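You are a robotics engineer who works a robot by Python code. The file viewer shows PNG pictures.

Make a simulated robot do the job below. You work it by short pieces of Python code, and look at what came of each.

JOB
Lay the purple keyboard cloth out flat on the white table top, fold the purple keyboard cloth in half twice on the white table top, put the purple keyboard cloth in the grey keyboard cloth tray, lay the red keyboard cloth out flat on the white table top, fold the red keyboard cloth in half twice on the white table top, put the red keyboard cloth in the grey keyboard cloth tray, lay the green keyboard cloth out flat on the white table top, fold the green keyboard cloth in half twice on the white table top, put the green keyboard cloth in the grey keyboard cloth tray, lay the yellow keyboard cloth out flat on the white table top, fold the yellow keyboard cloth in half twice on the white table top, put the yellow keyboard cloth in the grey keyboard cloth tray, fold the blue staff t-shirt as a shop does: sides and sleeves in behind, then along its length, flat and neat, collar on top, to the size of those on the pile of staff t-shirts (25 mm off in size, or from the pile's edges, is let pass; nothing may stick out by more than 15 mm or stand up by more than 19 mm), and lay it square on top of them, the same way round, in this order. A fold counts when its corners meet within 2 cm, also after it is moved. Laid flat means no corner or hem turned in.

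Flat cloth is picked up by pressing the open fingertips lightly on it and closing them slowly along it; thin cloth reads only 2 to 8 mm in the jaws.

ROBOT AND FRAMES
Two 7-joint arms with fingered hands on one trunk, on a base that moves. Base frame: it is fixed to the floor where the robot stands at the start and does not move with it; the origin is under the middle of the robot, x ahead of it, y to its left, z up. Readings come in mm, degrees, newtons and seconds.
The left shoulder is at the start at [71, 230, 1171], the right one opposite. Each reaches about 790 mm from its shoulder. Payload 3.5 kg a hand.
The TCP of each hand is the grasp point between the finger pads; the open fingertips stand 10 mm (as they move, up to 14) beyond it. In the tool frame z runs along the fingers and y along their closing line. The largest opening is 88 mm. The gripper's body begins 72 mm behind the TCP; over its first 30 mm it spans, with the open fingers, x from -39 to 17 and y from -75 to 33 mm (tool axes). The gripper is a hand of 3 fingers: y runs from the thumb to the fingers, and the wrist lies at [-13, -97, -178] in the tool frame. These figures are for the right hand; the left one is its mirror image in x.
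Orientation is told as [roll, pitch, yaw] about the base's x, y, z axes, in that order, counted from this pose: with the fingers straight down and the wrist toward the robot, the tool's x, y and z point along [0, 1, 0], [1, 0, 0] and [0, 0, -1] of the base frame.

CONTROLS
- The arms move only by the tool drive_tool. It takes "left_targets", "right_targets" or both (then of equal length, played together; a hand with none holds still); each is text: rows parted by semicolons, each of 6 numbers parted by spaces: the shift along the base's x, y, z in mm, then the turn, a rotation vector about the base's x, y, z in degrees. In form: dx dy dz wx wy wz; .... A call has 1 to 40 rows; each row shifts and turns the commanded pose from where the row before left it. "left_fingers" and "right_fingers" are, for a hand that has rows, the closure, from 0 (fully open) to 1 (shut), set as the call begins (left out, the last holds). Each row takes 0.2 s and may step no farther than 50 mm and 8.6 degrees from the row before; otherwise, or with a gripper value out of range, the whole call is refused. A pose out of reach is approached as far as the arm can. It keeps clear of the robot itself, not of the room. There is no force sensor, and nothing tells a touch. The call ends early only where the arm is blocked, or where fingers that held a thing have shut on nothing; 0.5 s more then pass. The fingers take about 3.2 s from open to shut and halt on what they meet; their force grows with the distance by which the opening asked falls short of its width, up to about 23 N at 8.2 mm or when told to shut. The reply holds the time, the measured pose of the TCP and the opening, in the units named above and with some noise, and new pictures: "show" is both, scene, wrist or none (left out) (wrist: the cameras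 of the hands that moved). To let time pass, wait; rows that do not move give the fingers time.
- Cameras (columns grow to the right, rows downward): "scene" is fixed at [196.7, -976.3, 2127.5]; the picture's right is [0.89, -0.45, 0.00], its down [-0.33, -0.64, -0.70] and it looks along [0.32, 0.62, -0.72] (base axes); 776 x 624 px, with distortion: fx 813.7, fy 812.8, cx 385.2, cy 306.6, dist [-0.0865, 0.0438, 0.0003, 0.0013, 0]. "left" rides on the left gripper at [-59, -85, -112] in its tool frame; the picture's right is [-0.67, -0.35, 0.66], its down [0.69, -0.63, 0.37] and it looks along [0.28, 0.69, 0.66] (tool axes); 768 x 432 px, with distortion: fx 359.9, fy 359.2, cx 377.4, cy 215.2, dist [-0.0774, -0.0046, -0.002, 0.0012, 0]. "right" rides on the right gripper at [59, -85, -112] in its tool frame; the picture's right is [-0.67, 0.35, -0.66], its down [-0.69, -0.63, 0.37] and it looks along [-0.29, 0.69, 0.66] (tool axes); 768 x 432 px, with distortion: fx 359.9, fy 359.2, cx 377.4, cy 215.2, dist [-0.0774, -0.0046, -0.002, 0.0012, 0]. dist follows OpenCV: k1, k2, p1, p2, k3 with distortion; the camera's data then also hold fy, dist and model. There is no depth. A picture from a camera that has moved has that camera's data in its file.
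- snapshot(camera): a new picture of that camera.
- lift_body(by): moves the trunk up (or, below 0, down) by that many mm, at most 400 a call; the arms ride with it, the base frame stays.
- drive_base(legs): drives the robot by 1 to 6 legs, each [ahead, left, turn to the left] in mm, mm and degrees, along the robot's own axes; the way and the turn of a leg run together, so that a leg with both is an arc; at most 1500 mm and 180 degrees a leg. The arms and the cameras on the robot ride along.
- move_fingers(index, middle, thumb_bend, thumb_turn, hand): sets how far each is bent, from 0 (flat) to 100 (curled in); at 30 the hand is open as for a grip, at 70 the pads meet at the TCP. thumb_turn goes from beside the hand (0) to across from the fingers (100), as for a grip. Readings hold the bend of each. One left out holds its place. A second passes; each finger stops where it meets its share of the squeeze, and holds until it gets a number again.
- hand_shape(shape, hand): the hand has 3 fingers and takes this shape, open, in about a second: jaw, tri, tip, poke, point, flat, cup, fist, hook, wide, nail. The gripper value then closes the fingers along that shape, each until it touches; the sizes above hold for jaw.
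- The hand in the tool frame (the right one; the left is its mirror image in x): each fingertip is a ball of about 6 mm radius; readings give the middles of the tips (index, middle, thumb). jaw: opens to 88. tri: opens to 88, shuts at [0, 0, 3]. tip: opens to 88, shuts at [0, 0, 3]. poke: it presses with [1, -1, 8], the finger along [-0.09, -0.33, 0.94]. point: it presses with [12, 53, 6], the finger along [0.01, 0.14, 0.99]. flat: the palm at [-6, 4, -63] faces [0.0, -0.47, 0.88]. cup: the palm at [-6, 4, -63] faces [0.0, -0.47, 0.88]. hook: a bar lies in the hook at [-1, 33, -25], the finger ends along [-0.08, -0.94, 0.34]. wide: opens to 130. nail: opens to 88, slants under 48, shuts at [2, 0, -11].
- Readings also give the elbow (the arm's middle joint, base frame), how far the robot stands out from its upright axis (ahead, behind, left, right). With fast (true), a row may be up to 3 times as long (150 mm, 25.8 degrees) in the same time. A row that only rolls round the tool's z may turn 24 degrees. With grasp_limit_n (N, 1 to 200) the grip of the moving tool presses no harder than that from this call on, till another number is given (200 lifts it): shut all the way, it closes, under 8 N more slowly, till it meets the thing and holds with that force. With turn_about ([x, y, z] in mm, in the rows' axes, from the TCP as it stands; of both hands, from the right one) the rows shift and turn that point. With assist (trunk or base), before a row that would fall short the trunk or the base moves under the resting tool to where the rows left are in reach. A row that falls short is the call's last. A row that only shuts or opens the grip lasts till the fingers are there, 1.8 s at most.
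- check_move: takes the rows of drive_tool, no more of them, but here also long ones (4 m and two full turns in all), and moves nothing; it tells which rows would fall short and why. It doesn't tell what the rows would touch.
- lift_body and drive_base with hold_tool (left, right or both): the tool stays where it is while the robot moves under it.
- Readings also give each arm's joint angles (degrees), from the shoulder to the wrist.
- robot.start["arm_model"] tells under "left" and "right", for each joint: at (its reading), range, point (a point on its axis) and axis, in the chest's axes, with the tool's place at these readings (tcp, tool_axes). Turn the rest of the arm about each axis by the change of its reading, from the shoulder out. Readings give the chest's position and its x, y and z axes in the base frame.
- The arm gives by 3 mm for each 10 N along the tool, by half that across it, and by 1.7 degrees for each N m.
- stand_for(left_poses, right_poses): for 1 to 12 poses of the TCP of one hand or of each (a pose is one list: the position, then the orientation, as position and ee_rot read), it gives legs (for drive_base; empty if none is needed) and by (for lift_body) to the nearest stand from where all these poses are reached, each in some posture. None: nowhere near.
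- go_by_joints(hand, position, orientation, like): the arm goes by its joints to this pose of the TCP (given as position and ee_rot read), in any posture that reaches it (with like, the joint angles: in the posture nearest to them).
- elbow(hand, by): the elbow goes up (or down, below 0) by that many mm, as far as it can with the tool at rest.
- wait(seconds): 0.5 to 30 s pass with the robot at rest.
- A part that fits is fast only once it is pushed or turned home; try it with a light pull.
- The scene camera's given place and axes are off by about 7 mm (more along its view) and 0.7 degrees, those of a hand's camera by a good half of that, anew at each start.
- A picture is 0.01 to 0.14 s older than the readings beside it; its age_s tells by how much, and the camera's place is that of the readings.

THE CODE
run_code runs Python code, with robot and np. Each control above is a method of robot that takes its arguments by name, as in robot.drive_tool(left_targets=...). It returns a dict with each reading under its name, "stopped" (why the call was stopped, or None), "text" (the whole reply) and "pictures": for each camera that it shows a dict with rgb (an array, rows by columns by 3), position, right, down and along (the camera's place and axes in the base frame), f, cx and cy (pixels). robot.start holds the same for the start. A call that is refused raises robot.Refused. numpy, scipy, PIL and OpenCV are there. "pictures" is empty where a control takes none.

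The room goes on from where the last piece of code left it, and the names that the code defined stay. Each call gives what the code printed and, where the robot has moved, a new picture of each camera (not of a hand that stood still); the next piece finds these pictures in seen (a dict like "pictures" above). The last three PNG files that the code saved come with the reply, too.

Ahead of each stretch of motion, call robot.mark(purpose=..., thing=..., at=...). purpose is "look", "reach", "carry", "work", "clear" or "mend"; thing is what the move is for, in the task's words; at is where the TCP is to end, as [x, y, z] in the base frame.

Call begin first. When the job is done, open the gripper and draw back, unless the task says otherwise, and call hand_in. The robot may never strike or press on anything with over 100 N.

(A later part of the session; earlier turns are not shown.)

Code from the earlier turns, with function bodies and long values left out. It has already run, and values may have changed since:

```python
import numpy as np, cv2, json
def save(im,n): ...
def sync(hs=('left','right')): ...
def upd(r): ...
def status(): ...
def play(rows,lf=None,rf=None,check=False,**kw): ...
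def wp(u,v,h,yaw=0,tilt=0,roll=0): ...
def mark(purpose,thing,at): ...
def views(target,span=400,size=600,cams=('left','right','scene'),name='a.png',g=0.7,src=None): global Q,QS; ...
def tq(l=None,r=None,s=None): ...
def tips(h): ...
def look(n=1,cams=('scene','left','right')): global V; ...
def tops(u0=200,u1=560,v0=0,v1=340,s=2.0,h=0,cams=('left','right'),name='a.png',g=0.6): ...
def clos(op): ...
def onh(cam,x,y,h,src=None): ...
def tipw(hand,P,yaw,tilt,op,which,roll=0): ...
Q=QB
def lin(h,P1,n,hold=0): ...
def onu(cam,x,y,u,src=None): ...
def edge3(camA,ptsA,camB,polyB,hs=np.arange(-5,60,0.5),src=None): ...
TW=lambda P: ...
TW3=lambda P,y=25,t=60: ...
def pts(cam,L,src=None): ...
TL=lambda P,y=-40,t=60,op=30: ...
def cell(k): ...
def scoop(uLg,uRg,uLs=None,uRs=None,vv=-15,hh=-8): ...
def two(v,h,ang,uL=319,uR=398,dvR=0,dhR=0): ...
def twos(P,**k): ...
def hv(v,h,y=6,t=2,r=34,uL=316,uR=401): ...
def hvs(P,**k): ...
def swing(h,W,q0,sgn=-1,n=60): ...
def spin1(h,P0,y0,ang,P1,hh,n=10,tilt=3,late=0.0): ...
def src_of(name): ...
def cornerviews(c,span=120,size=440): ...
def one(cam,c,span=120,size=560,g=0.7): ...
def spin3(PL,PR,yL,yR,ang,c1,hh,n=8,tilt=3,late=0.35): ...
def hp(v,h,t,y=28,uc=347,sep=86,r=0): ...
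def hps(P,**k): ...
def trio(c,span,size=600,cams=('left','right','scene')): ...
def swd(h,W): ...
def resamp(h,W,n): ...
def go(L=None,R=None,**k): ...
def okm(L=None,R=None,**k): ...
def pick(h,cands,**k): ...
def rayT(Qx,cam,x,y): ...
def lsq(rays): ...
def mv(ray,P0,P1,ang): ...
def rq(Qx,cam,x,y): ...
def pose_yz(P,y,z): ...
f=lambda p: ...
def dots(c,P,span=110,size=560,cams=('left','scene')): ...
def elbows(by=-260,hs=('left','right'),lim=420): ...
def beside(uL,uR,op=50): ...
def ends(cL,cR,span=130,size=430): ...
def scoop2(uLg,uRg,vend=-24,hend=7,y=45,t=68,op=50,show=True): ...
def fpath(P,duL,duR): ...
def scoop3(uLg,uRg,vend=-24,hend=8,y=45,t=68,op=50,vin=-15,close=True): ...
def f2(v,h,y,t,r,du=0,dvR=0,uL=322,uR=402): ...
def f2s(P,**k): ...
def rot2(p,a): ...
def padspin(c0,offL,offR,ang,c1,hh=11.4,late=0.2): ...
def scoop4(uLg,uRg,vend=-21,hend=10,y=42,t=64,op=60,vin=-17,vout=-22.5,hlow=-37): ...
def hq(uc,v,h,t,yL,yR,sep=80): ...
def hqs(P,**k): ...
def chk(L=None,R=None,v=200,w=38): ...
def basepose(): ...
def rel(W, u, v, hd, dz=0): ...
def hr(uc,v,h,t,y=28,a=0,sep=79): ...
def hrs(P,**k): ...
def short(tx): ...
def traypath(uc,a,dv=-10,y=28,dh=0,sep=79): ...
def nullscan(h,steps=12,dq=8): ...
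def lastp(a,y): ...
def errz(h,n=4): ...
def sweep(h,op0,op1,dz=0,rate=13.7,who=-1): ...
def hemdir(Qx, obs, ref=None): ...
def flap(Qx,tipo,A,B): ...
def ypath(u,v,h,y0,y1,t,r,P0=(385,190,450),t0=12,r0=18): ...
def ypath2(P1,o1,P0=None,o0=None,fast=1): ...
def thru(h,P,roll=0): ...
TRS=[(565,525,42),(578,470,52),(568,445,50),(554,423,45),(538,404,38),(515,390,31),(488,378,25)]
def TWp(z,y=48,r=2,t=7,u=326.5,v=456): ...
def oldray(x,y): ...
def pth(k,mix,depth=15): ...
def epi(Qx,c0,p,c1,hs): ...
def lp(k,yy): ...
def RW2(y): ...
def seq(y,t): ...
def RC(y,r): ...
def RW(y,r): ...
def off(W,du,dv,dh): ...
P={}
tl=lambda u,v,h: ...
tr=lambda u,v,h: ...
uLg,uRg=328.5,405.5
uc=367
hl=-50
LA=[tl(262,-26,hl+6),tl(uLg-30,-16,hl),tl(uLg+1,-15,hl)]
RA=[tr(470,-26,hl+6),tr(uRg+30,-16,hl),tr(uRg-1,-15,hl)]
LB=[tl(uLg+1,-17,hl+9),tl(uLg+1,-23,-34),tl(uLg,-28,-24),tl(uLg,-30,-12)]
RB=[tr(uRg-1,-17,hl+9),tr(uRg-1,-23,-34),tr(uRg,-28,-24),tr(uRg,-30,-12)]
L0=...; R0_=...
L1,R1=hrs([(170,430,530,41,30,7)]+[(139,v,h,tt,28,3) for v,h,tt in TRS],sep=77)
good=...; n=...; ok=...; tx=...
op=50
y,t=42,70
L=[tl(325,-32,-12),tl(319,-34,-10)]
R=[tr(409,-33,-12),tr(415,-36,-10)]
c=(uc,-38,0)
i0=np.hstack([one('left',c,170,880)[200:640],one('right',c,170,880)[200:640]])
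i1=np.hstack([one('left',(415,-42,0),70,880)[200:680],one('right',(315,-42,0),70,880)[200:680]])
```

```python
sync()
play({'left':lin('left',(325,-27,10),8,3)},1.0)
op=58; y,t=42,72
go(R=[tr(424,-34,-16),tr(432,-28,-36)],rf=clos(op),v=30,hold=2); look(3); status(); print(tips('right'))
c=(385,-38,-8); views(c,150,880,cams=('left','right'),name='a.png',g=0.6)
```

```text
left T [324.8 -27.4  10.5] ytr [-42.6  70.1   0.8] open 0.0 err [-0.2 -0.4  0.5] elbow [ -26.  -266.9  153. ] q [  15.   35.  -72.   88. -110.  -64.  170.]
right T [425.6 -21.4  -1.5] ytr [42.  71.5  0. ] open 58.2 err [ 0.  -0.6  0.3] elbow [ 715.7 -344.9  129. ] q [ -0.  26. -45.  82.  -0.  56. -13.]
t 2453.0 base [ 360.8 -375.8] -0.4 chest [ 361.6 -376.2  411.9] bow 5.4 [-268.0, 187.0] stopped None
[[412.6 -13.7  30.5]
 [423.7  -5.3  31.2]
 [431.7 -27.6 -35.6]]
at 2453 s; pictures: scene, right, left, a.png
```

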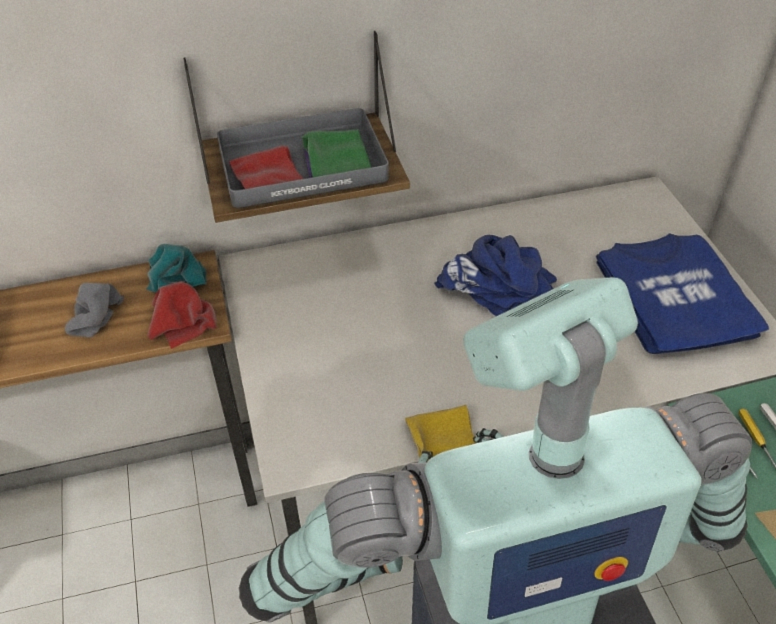

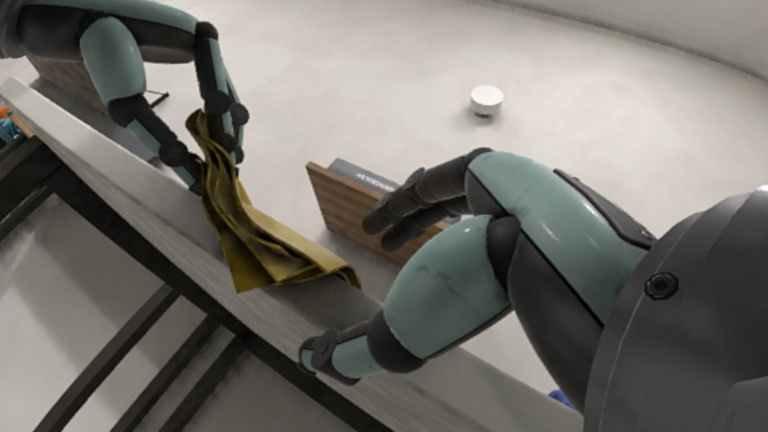

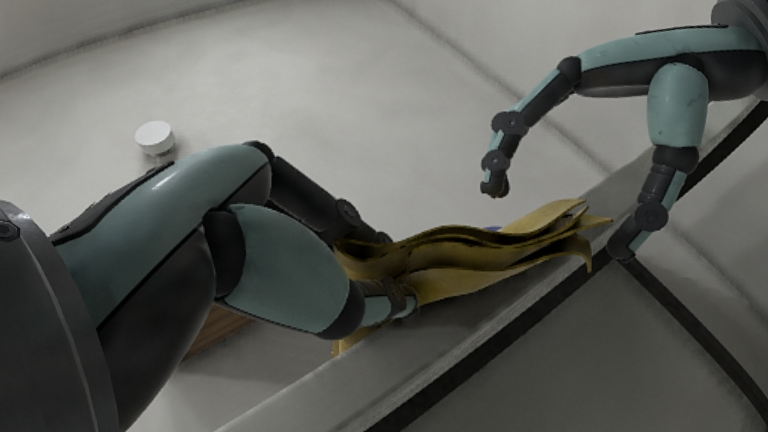

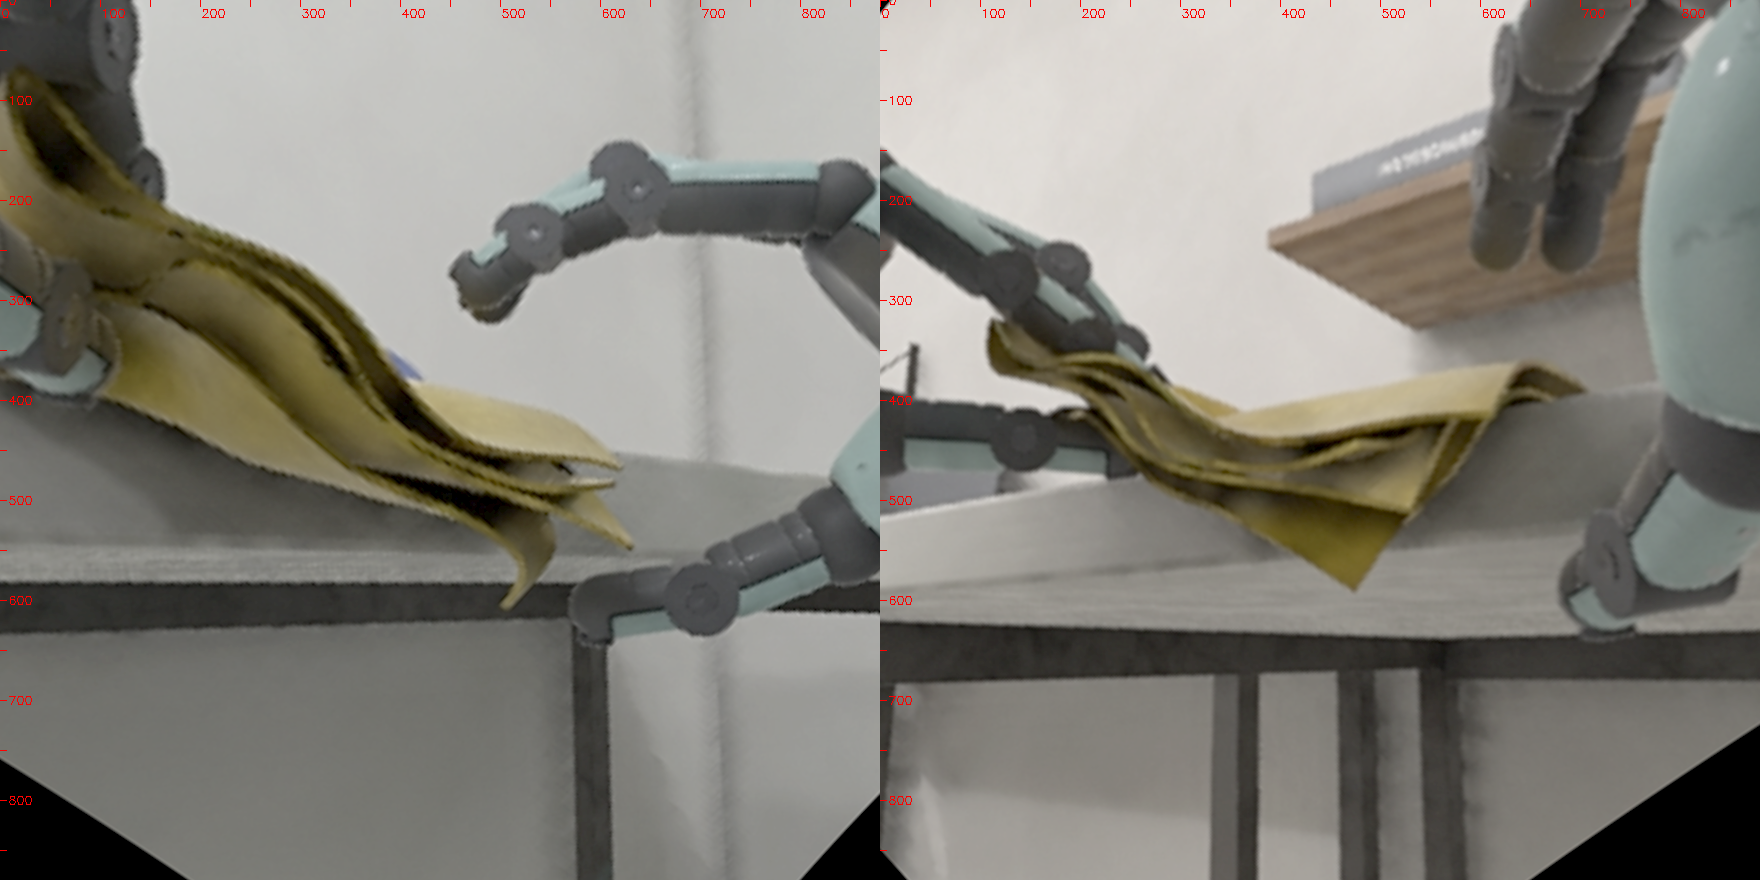

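```python
for n,l,r in [('L1',(503,607),(475,590)),('L2',(632,547),(527,512)),('L3',(613,484),(530,440)),('L4',(622,467),(612,412))]: print(n,tq(l=l,r=r))
HS=np.arange(-40,10,0.25)
o=edge3('right',[(440,568),(400,540),(370,520),(320,495)],'left',[(503,607),(520,580),(518,555),(490,532),(430,507),(350,468),(250,380)],HS,Q)
o=edge3('right',[(500,555),(530,518),(570,470),(600,425)],'left',[(503,607),(530,585),(552,555),(553,530),(540,505),(500,495)],HS,Q)
```

```text
L1 (array([394.9, -42.8, -35.1]), [1.1, 1.1])
L2 (array([412.3, -56.4, -25.7]), [0.4, 0.4])
L3 (array([411.3, -53.3, -14.9]), [0.2, 0.2])
L4 (array([420.9, -47.1, -10.8]), [0.0, 0.0])
(440, 568) [392.6 -48.6 -31. ] 3.0
(400, 540) [387.5 -52.  -26.8] 1.6
(370, 520) [380.8 -51.2 -23. ] 0.9
(320, 495) [365.7 -46.6 -16.8] 0.7
(500, 555) [400.9 -44.9 -29.2] 5.2
(530, 518) [405.7 -44.1 -24. ] 0.4
(570, 470) [405.8 -30.8 -14.5] 7.1
(600, 425) [410.1 -28.   -7. ] 43.8
at 2453 s; pictures: none, as the robot has not moved
```

```python
sync(); op=58; y,t=42,72
c=(395,-42,-20)
go(R=[tr(422,-25,-50),tr(388,-30,-50)],v=35,hold=1); look(1); i0=np.hstack([one('left',c,110,800)[200:600],one('right',c,110,800)[200:600]])
go(R=[tr(391,-34,-43),tr(397,-42,-37),tr(401,-47,-30)],v=18,hold=1); look(1); i1=np.hstack([one('left',c,110,800)[200:600],one('right',c,110,800)[200:600]])
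go(R=[tr(403,-48,-20),tr(404,-45,-8)],v=18,hold=1); look(2); i2=np.hstack([one('left',c,110,800)[100:500],one('right',c,110,800)[100:500]])
save(np.vstack([i0,i1,i2]),'a.png'); status(); print(tips('right'))
```

```text
left T [324.7 -27.4  10.5] ytr [-42.6  70.1   0.8] open 0.0 err [-0.1 -0.   0. ] elbow [ -26.9 -267.2  153. ] q [  15.   35.  -72.   88. -110.  -64.  170.]
right T [397.7 -37.9  26.7] ytr [41.6 72.4  0.5] open 58.2 err [ 0.2 -0.   0.5] elbow [ 711.9 -361.1  128. ] q [ -3.  25. -46.  91.   2.  50. -16.]
t 2459.3 base [ 360.8 -375.8] -0.4 chest [ 361.6 -376.1  411.5] bow 5.4 [-268.0, 187.0] stopped None
[[385.2 -30.5  58.9]
 [396.3 -22.   59.6]
 [403.4 -43.7  -7.5]]
at 2459 s; pictures: scene, right, a.png
```

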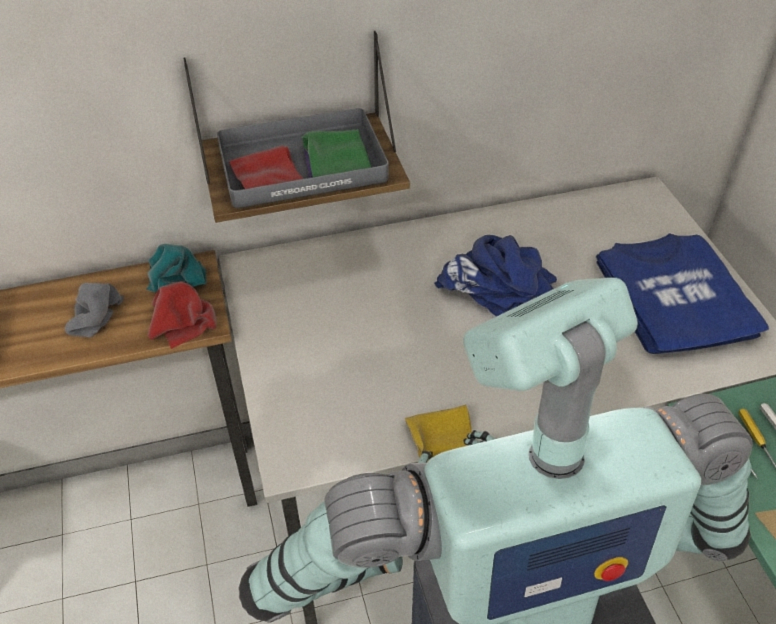

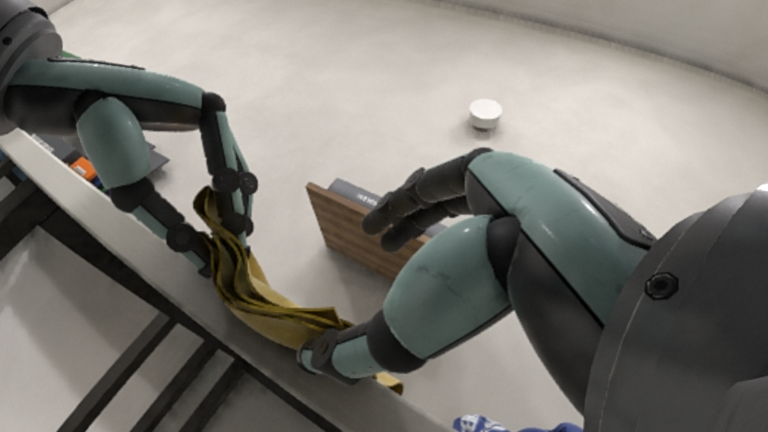

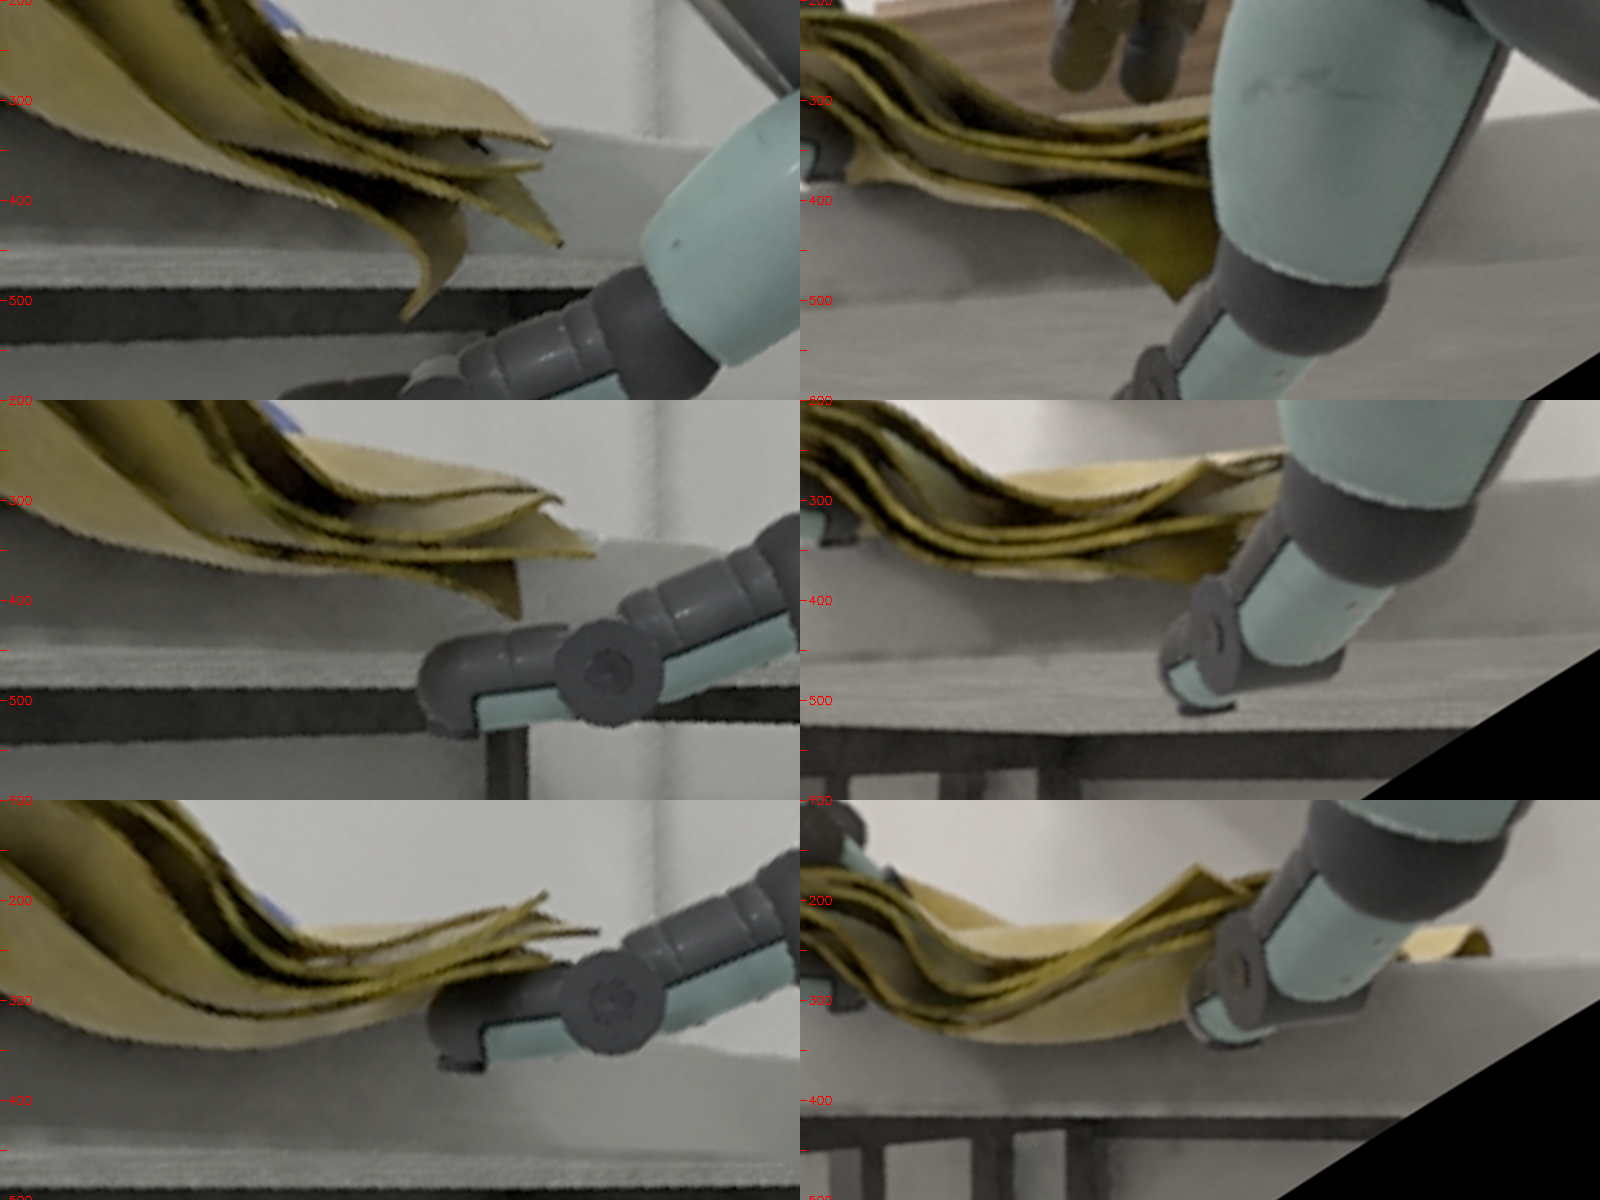

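```python
sync(); play({'right':lin('right',(403,-39,9),11,3)},None,1.0); look(2)
c=(365,-38,8); i0=np.hstack([one('left',c,170,800)[200:600],one('right',c,170,800)[200:600]])
sync(); mark('carry','yellow keyboard cloth',(178,490,380))
def hrs2(P,sep=77.5):
    L=[];R=[]
    for uc,v,h,t,y,a,dv,dh in P:
        l,r=hr(uc,v,h,t,y,a,sep); L.append(l); R.append(off(r,0,dv,dh))
    return L,R
P=[(364,-18,38,60,40,0,-11,4),(358,16,100,47,36,2,-6,10),(342,66,180,40,33,5,0,12),(317,115,300,38,31,8,0,12),(292,150,430,38,30,9,0,12),(270,165,522,40,30,8,0,12)]
L0,R0_=hrs2(P); go(L=L0,R=R0_,v=150); look(2); status()
save(i0,'a.png'); views((270,185,470),240,590,cams=('left','right','scene'),name='b.png')
```

```text
left T [230.9 159.8 521.9] ytr [-21.9  40.3  -0.4] open 0.0 err [-0.7  0.2 -0.1] elbow [-75.1 -90.3 434. ] q [ 76.  62. -27. 119.  74. -83.  72.]
right T [306.8 172.1 534.3] ytr [37.9 39.7  0.1] open 0.0 err [-1.6  1.7  0.3] elbow [578.3 -20.2 368. ] q [ 81.  13. -13.  99.  61. -98.  50.]
t 2467.5 base [ 360.8 -375.8] -0.4 chest [ 360.5 -373.3  411.8] bow 5.6 [-268.0, 187.0] stopped None
at 2468 s; pictures: scene, right, left, a.png, b.png
```

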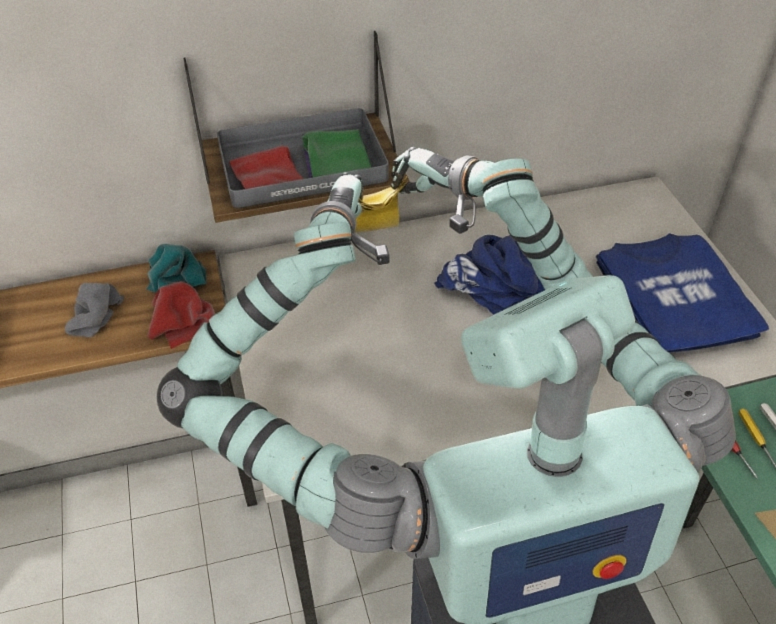

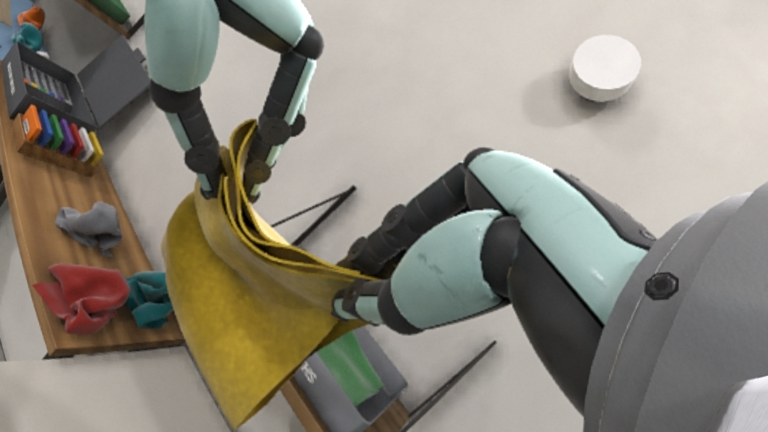

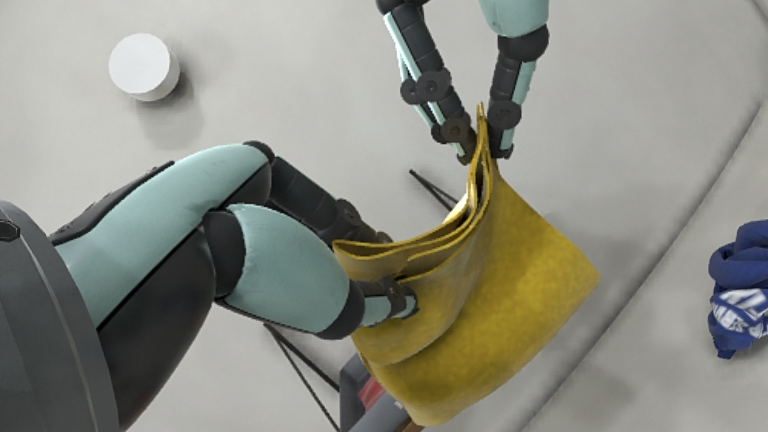

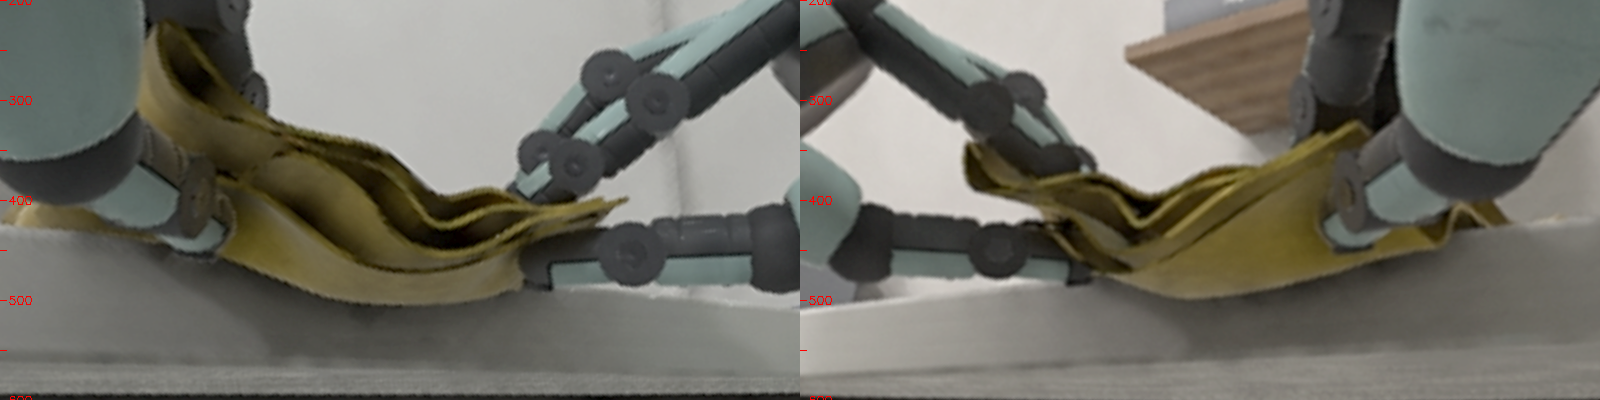

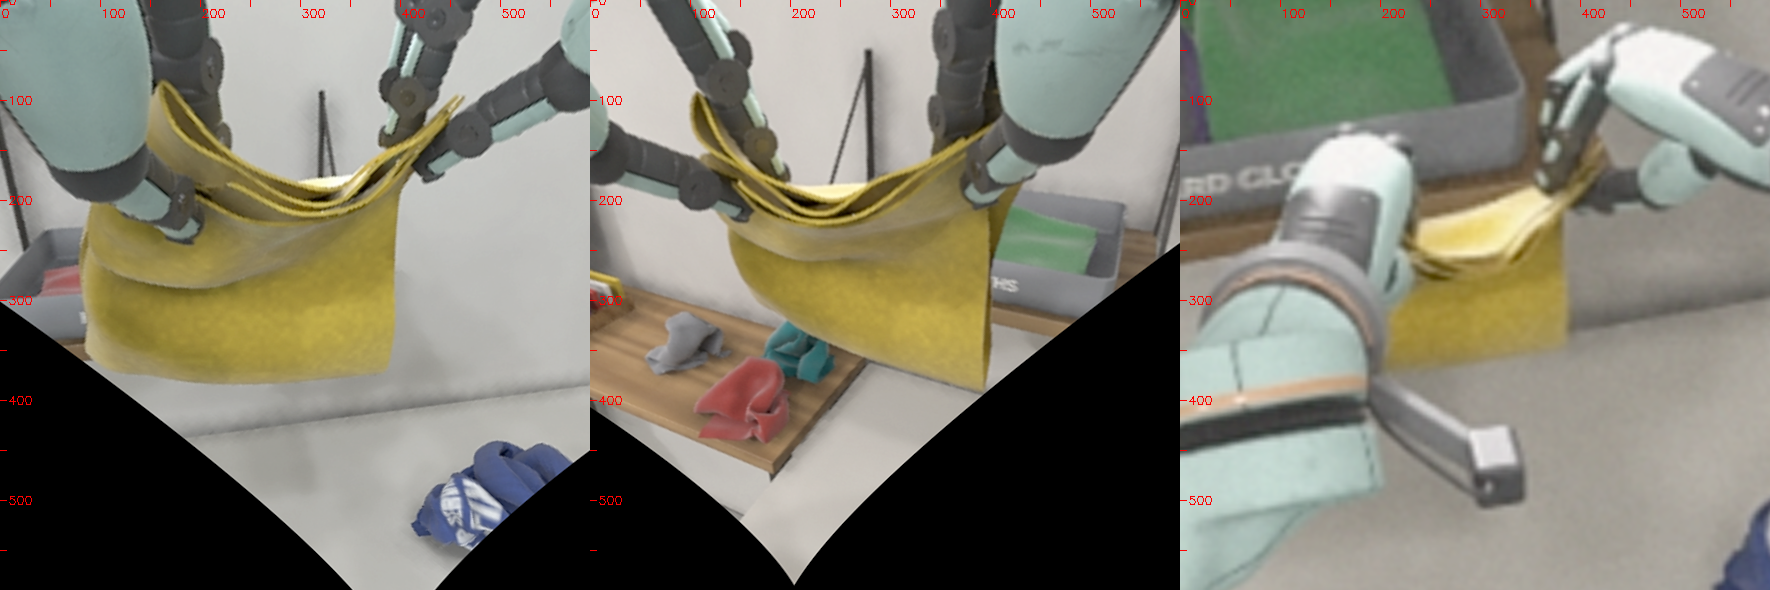

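```python
sync(); r=robot.drive_base(legs=[[193,36,6.4]]); upd(r); sync(); print(r['stopped']); status()
def tp_(uc,y,a,dv):
    return [(172,430,525,41,y+2,a+3,0,12),(uc,562+dv,520,42,y+1,a,0,12),(uc,570+dv,492,47,y,a,0,12),(uc,576+dv,465,52,y,a,0,12),(uc,567+dv,442,50,y,a,-1,12),(uc,555+dv,421,45,y,a,-3,11),(uc,538+dv,405,38,y,a,-6,9),(uc,516+dv,392,31,y,a,-9,6),(uc,506+dv,383,28,y,a,-10,4),(uc,499+dv,375,25,y,a,-11,2)]
for uc,y,a,dv in ((138,28,3,0),(138,28,3,-4),(140,30,5,-4),(140,30,5,-9)):
    L1,R1=hrs2(tp_(uc,y,a,dv)); ok,n,tx=chk(L1,R1,v=120,w=30); print(uc,y,a,dv,ok,[s[:130] for s in short(tx)])
    if ok: break
if ok:
    go(L=L1[:2],R=R1[:2],v=140,hold=5); look(2); a_=trio((138,570,420),300,560)
    go(L=L1[2:4],R=R1[2:4],v=90,hold=1); look(2); b_=trio((138,570,390),260,560); status()
    save(np.vstack([a_,b_]),'a.png')
```

```text
None
left T [125.6 334.7 520.9] ytr [-15.4  40.3  -0.5] open 0.0 err [0. 0. 0.] elbow [-150.5   50.3  433. ] q [ 76.  62. -27. 119.  74. -83.  72.]
right T [199.6 355.  533.5] ytr [44.3 39.7  0.1] open 0.0 err [0. 0. 0.] elbow [491.8 193.7 368. ] q [ 81.  13. -14.  99.  61. -98.  51.]
t 2470.0 base [ 316.8 -180.2] 6.3 chest [ 314.4 -180.   411.8] bow 5.6 [-268.0, 187.0] stopped None
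138 28 3 0 True []
left T [100.4 572.4 465.5] ytr [-25.   52.1   0.3] open 0.0 err [ 1.1 -1.6  0.5] elbow [-34.3 129.7 390. ] q [ 79.  34. -24.  53.  83. -34. -12.]
right T [177.9 576.7 478. ] ytr [30.7 51.8  0.3] open 0.0 err [ 1.2 -1.4  1. ] elbow [449.9 189.  412. ] q [ 91.   9. -20.  41.  29. -32.  26.]
t 2476.3 base [ 316.9 -180.3] 6.3 chest [ 314.8 -180.3  411.8] bow 5.6 [-268.0, 187.0] stopped None
at 2476 s; pictures: scene, right, left, a.png
```

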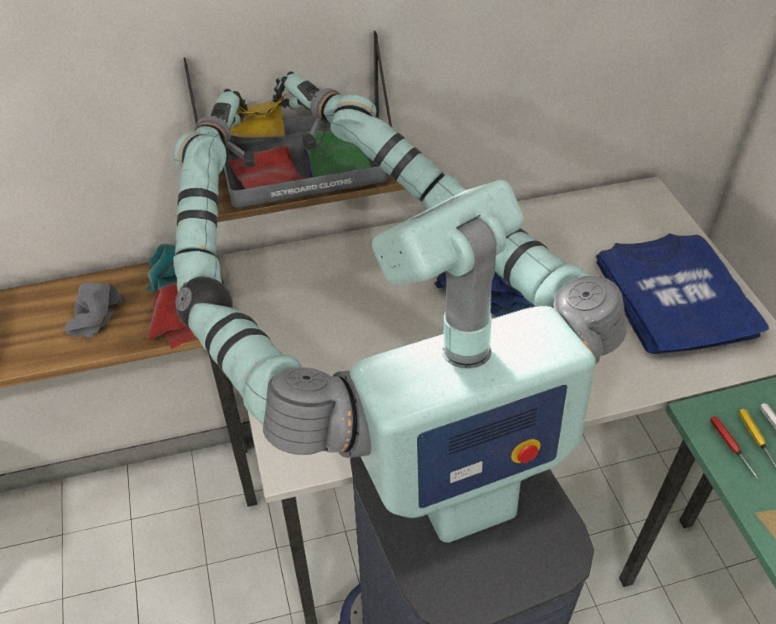

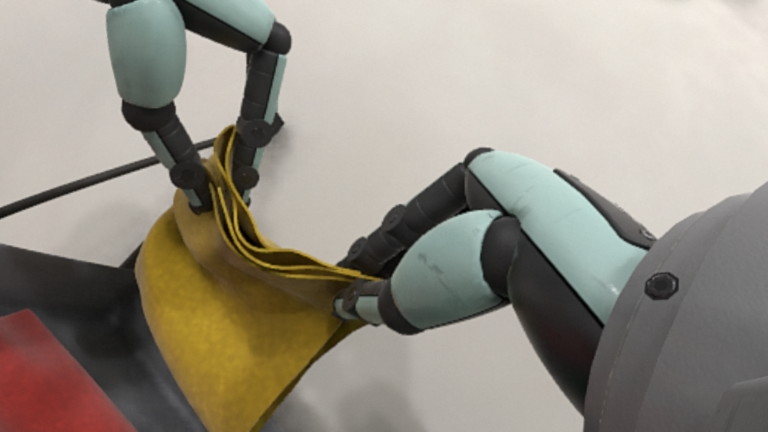

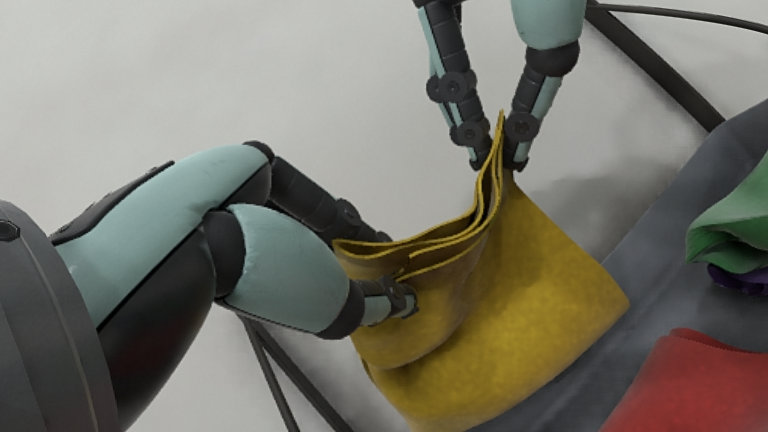

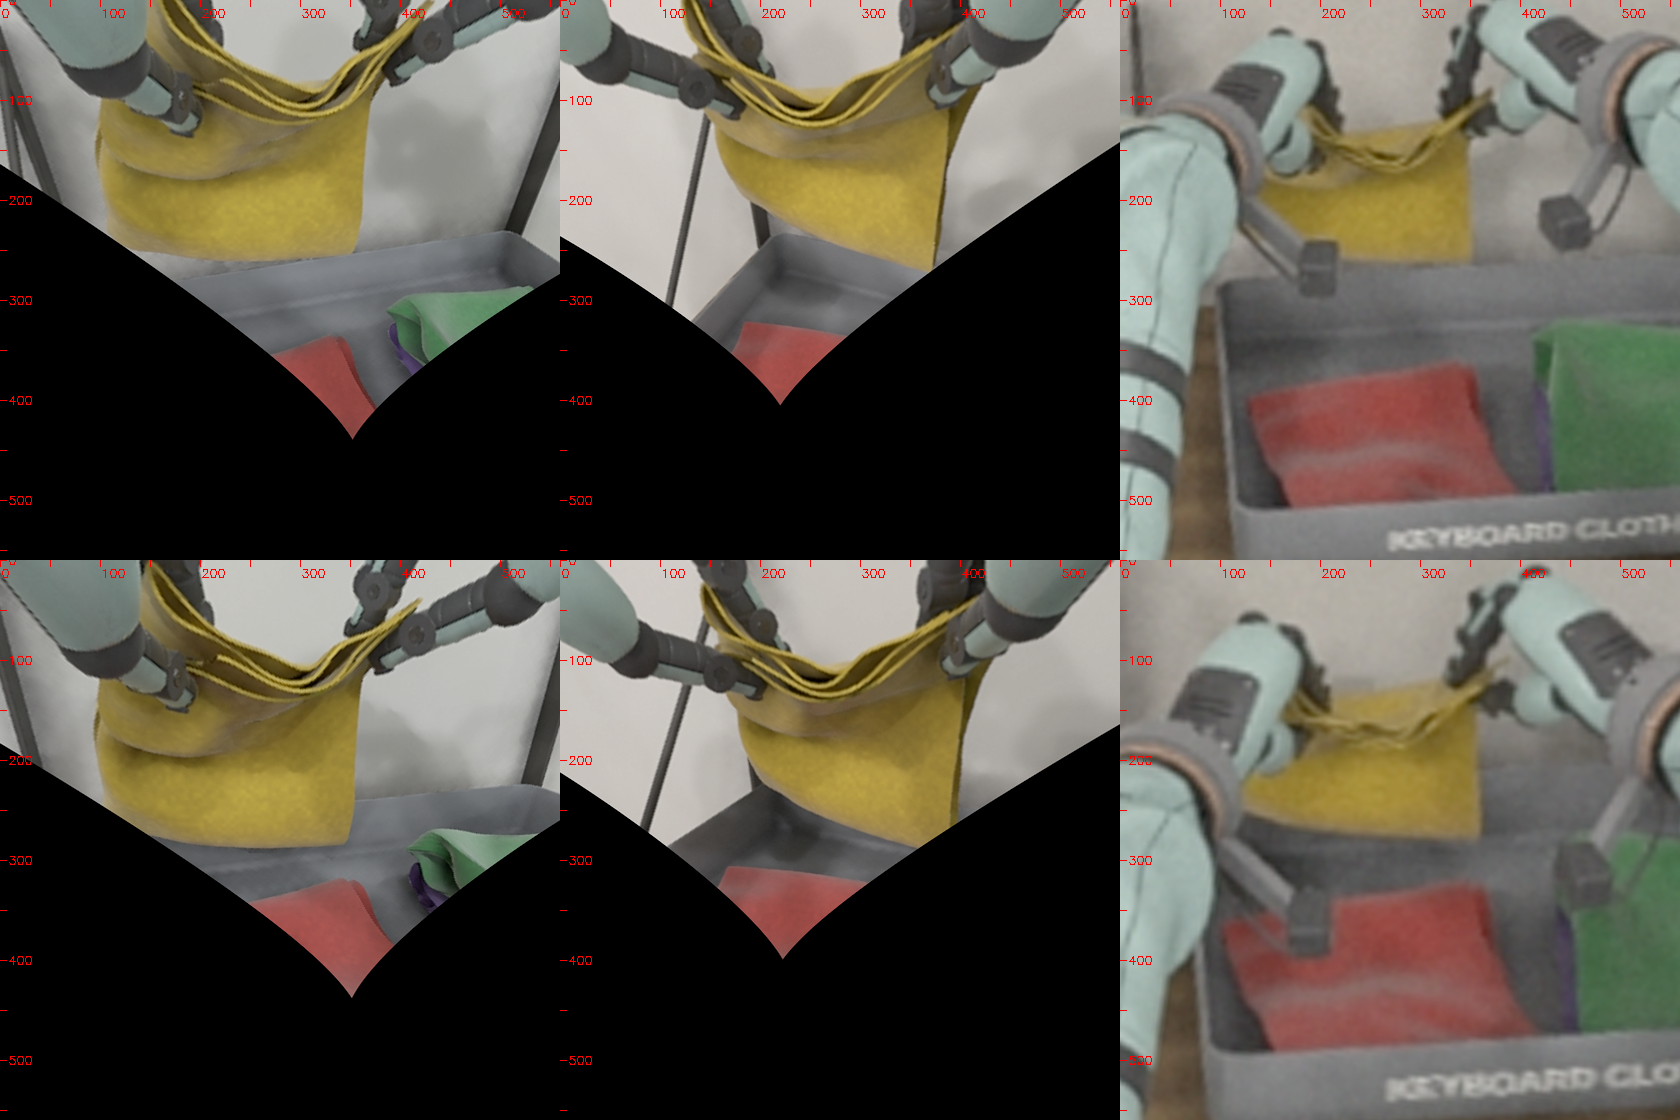

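```python
views((138,570,390),260,560,name='b.png')
print('right',tq(l=(350,283),s=(362,277)),tq(l=(350,283),r=(390,292)))
for u in (62,68,74,80): print('left',onu('right',197,228,u,Q))
o=edge3('left',[(160,277),(200,284),(260,287),(320,286)],'right',[(197,228),(230,250),(290,272),(360,290),(392,295)],np.arange(330,420,0.25),Q)
print([onh('scene',x,y,345,Q).round() for x,y in((103,365),(360,322))])
views((100,590,410),200,590,name='a.png',g=0.55)
```

```text
right (array([178.2, 580.5, 380. ]), [1.8, 1.8]) (array([185.4, 595.7, 375.1]), [4.6, 4.6])
left [ 62.  615.1 385.9]
left [ 68.  606.9 390.1]
left [ 74.  598.6 394.3]
left [ 80.  590.4 398.4]
(160, 277) [ 83.1 609.2 380.8] 0.2
(200, 284) [103.8 619.  369.2] 0.1
(260, 287) [143.9 641.1 351.2] 0.1
(320, 286) [183.8 633.1 350.5] 8.4
[array([ 55., 573., 345.]), array([179., 597., 345.])]
at 2476 s; pictures: b.png, a.png
```

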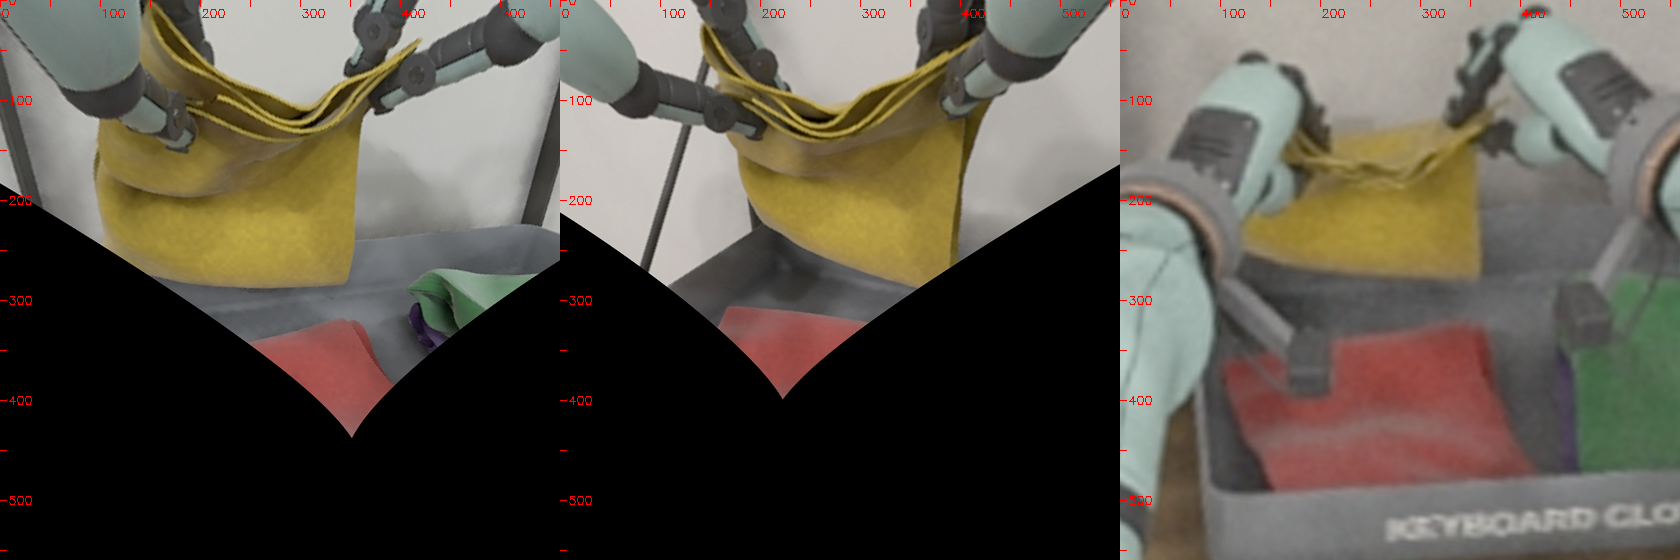

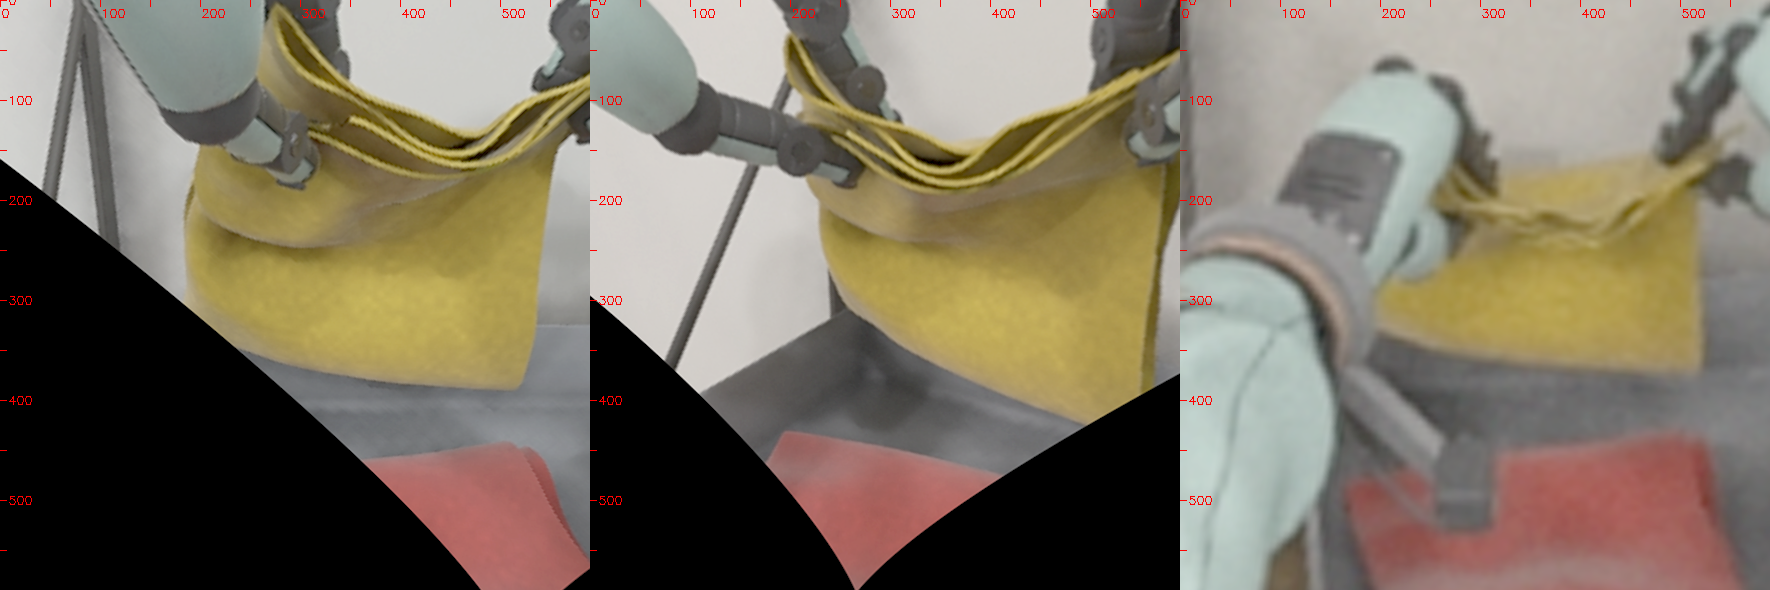

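```python
sync()
def LR(PL,PR,t,yl=-24,yr=32): return wp(*PL,yl,t,0),wp(*PR,yr,t,0)
S1=[LR((104,572,443),(181,581,458),52),LR((104,570,420),(181,581,437),51),LR((104,560,403),(181,571,418),47)]
S2=[LR((104,542,389),(181,550,399),41),LR((104,524,380),(181,524,386),33)]
L=[a for a,b in S1+S2]; R=[b for a,b in S1+S2]
assert go(L=L,R=R,check=True,v=55)
go(L=L[:3],R=R[:3],v=60,hold=1); look(2); a_=trio((138,570,375),240,590)
go(L=L[3:],R=R[3:],v=50,hold=1); look(2); b_=trio((138,555,365),240,590); status()
save(np.vstack([a_,b_]),'a.png'); tops(30,250,430,660,3,348,cams=['scene'],name='b.png')
```

```text
13 rows: every row is in reach
left T [104.7 523.1 380. ] ytr [-23.8  33.   -0.6] open 0.0 err [ 0.7 -0.9  0. ] elbow [-65.1 111.  368. ] q [ 73.  39. -30.  68.  75. -53.  15.]
right T [180.9 523.7 385.4] ytr [32.3 33.1 -0.1] open 0.0 err [-0.1 -0.3 -0.6] elbow [471.4 188.4 364.1] q [ 81.  10. -24.  58.  40. -60.  35.]
t 2480.2 base [ 316.9 -180.3] 6.3 chest [ 314.6 -180.6  412.5] bow 5.6 [-268.0, 187.0] stopped None
at 2481 s; pictures: scene, right, left, a.png, b.png
```

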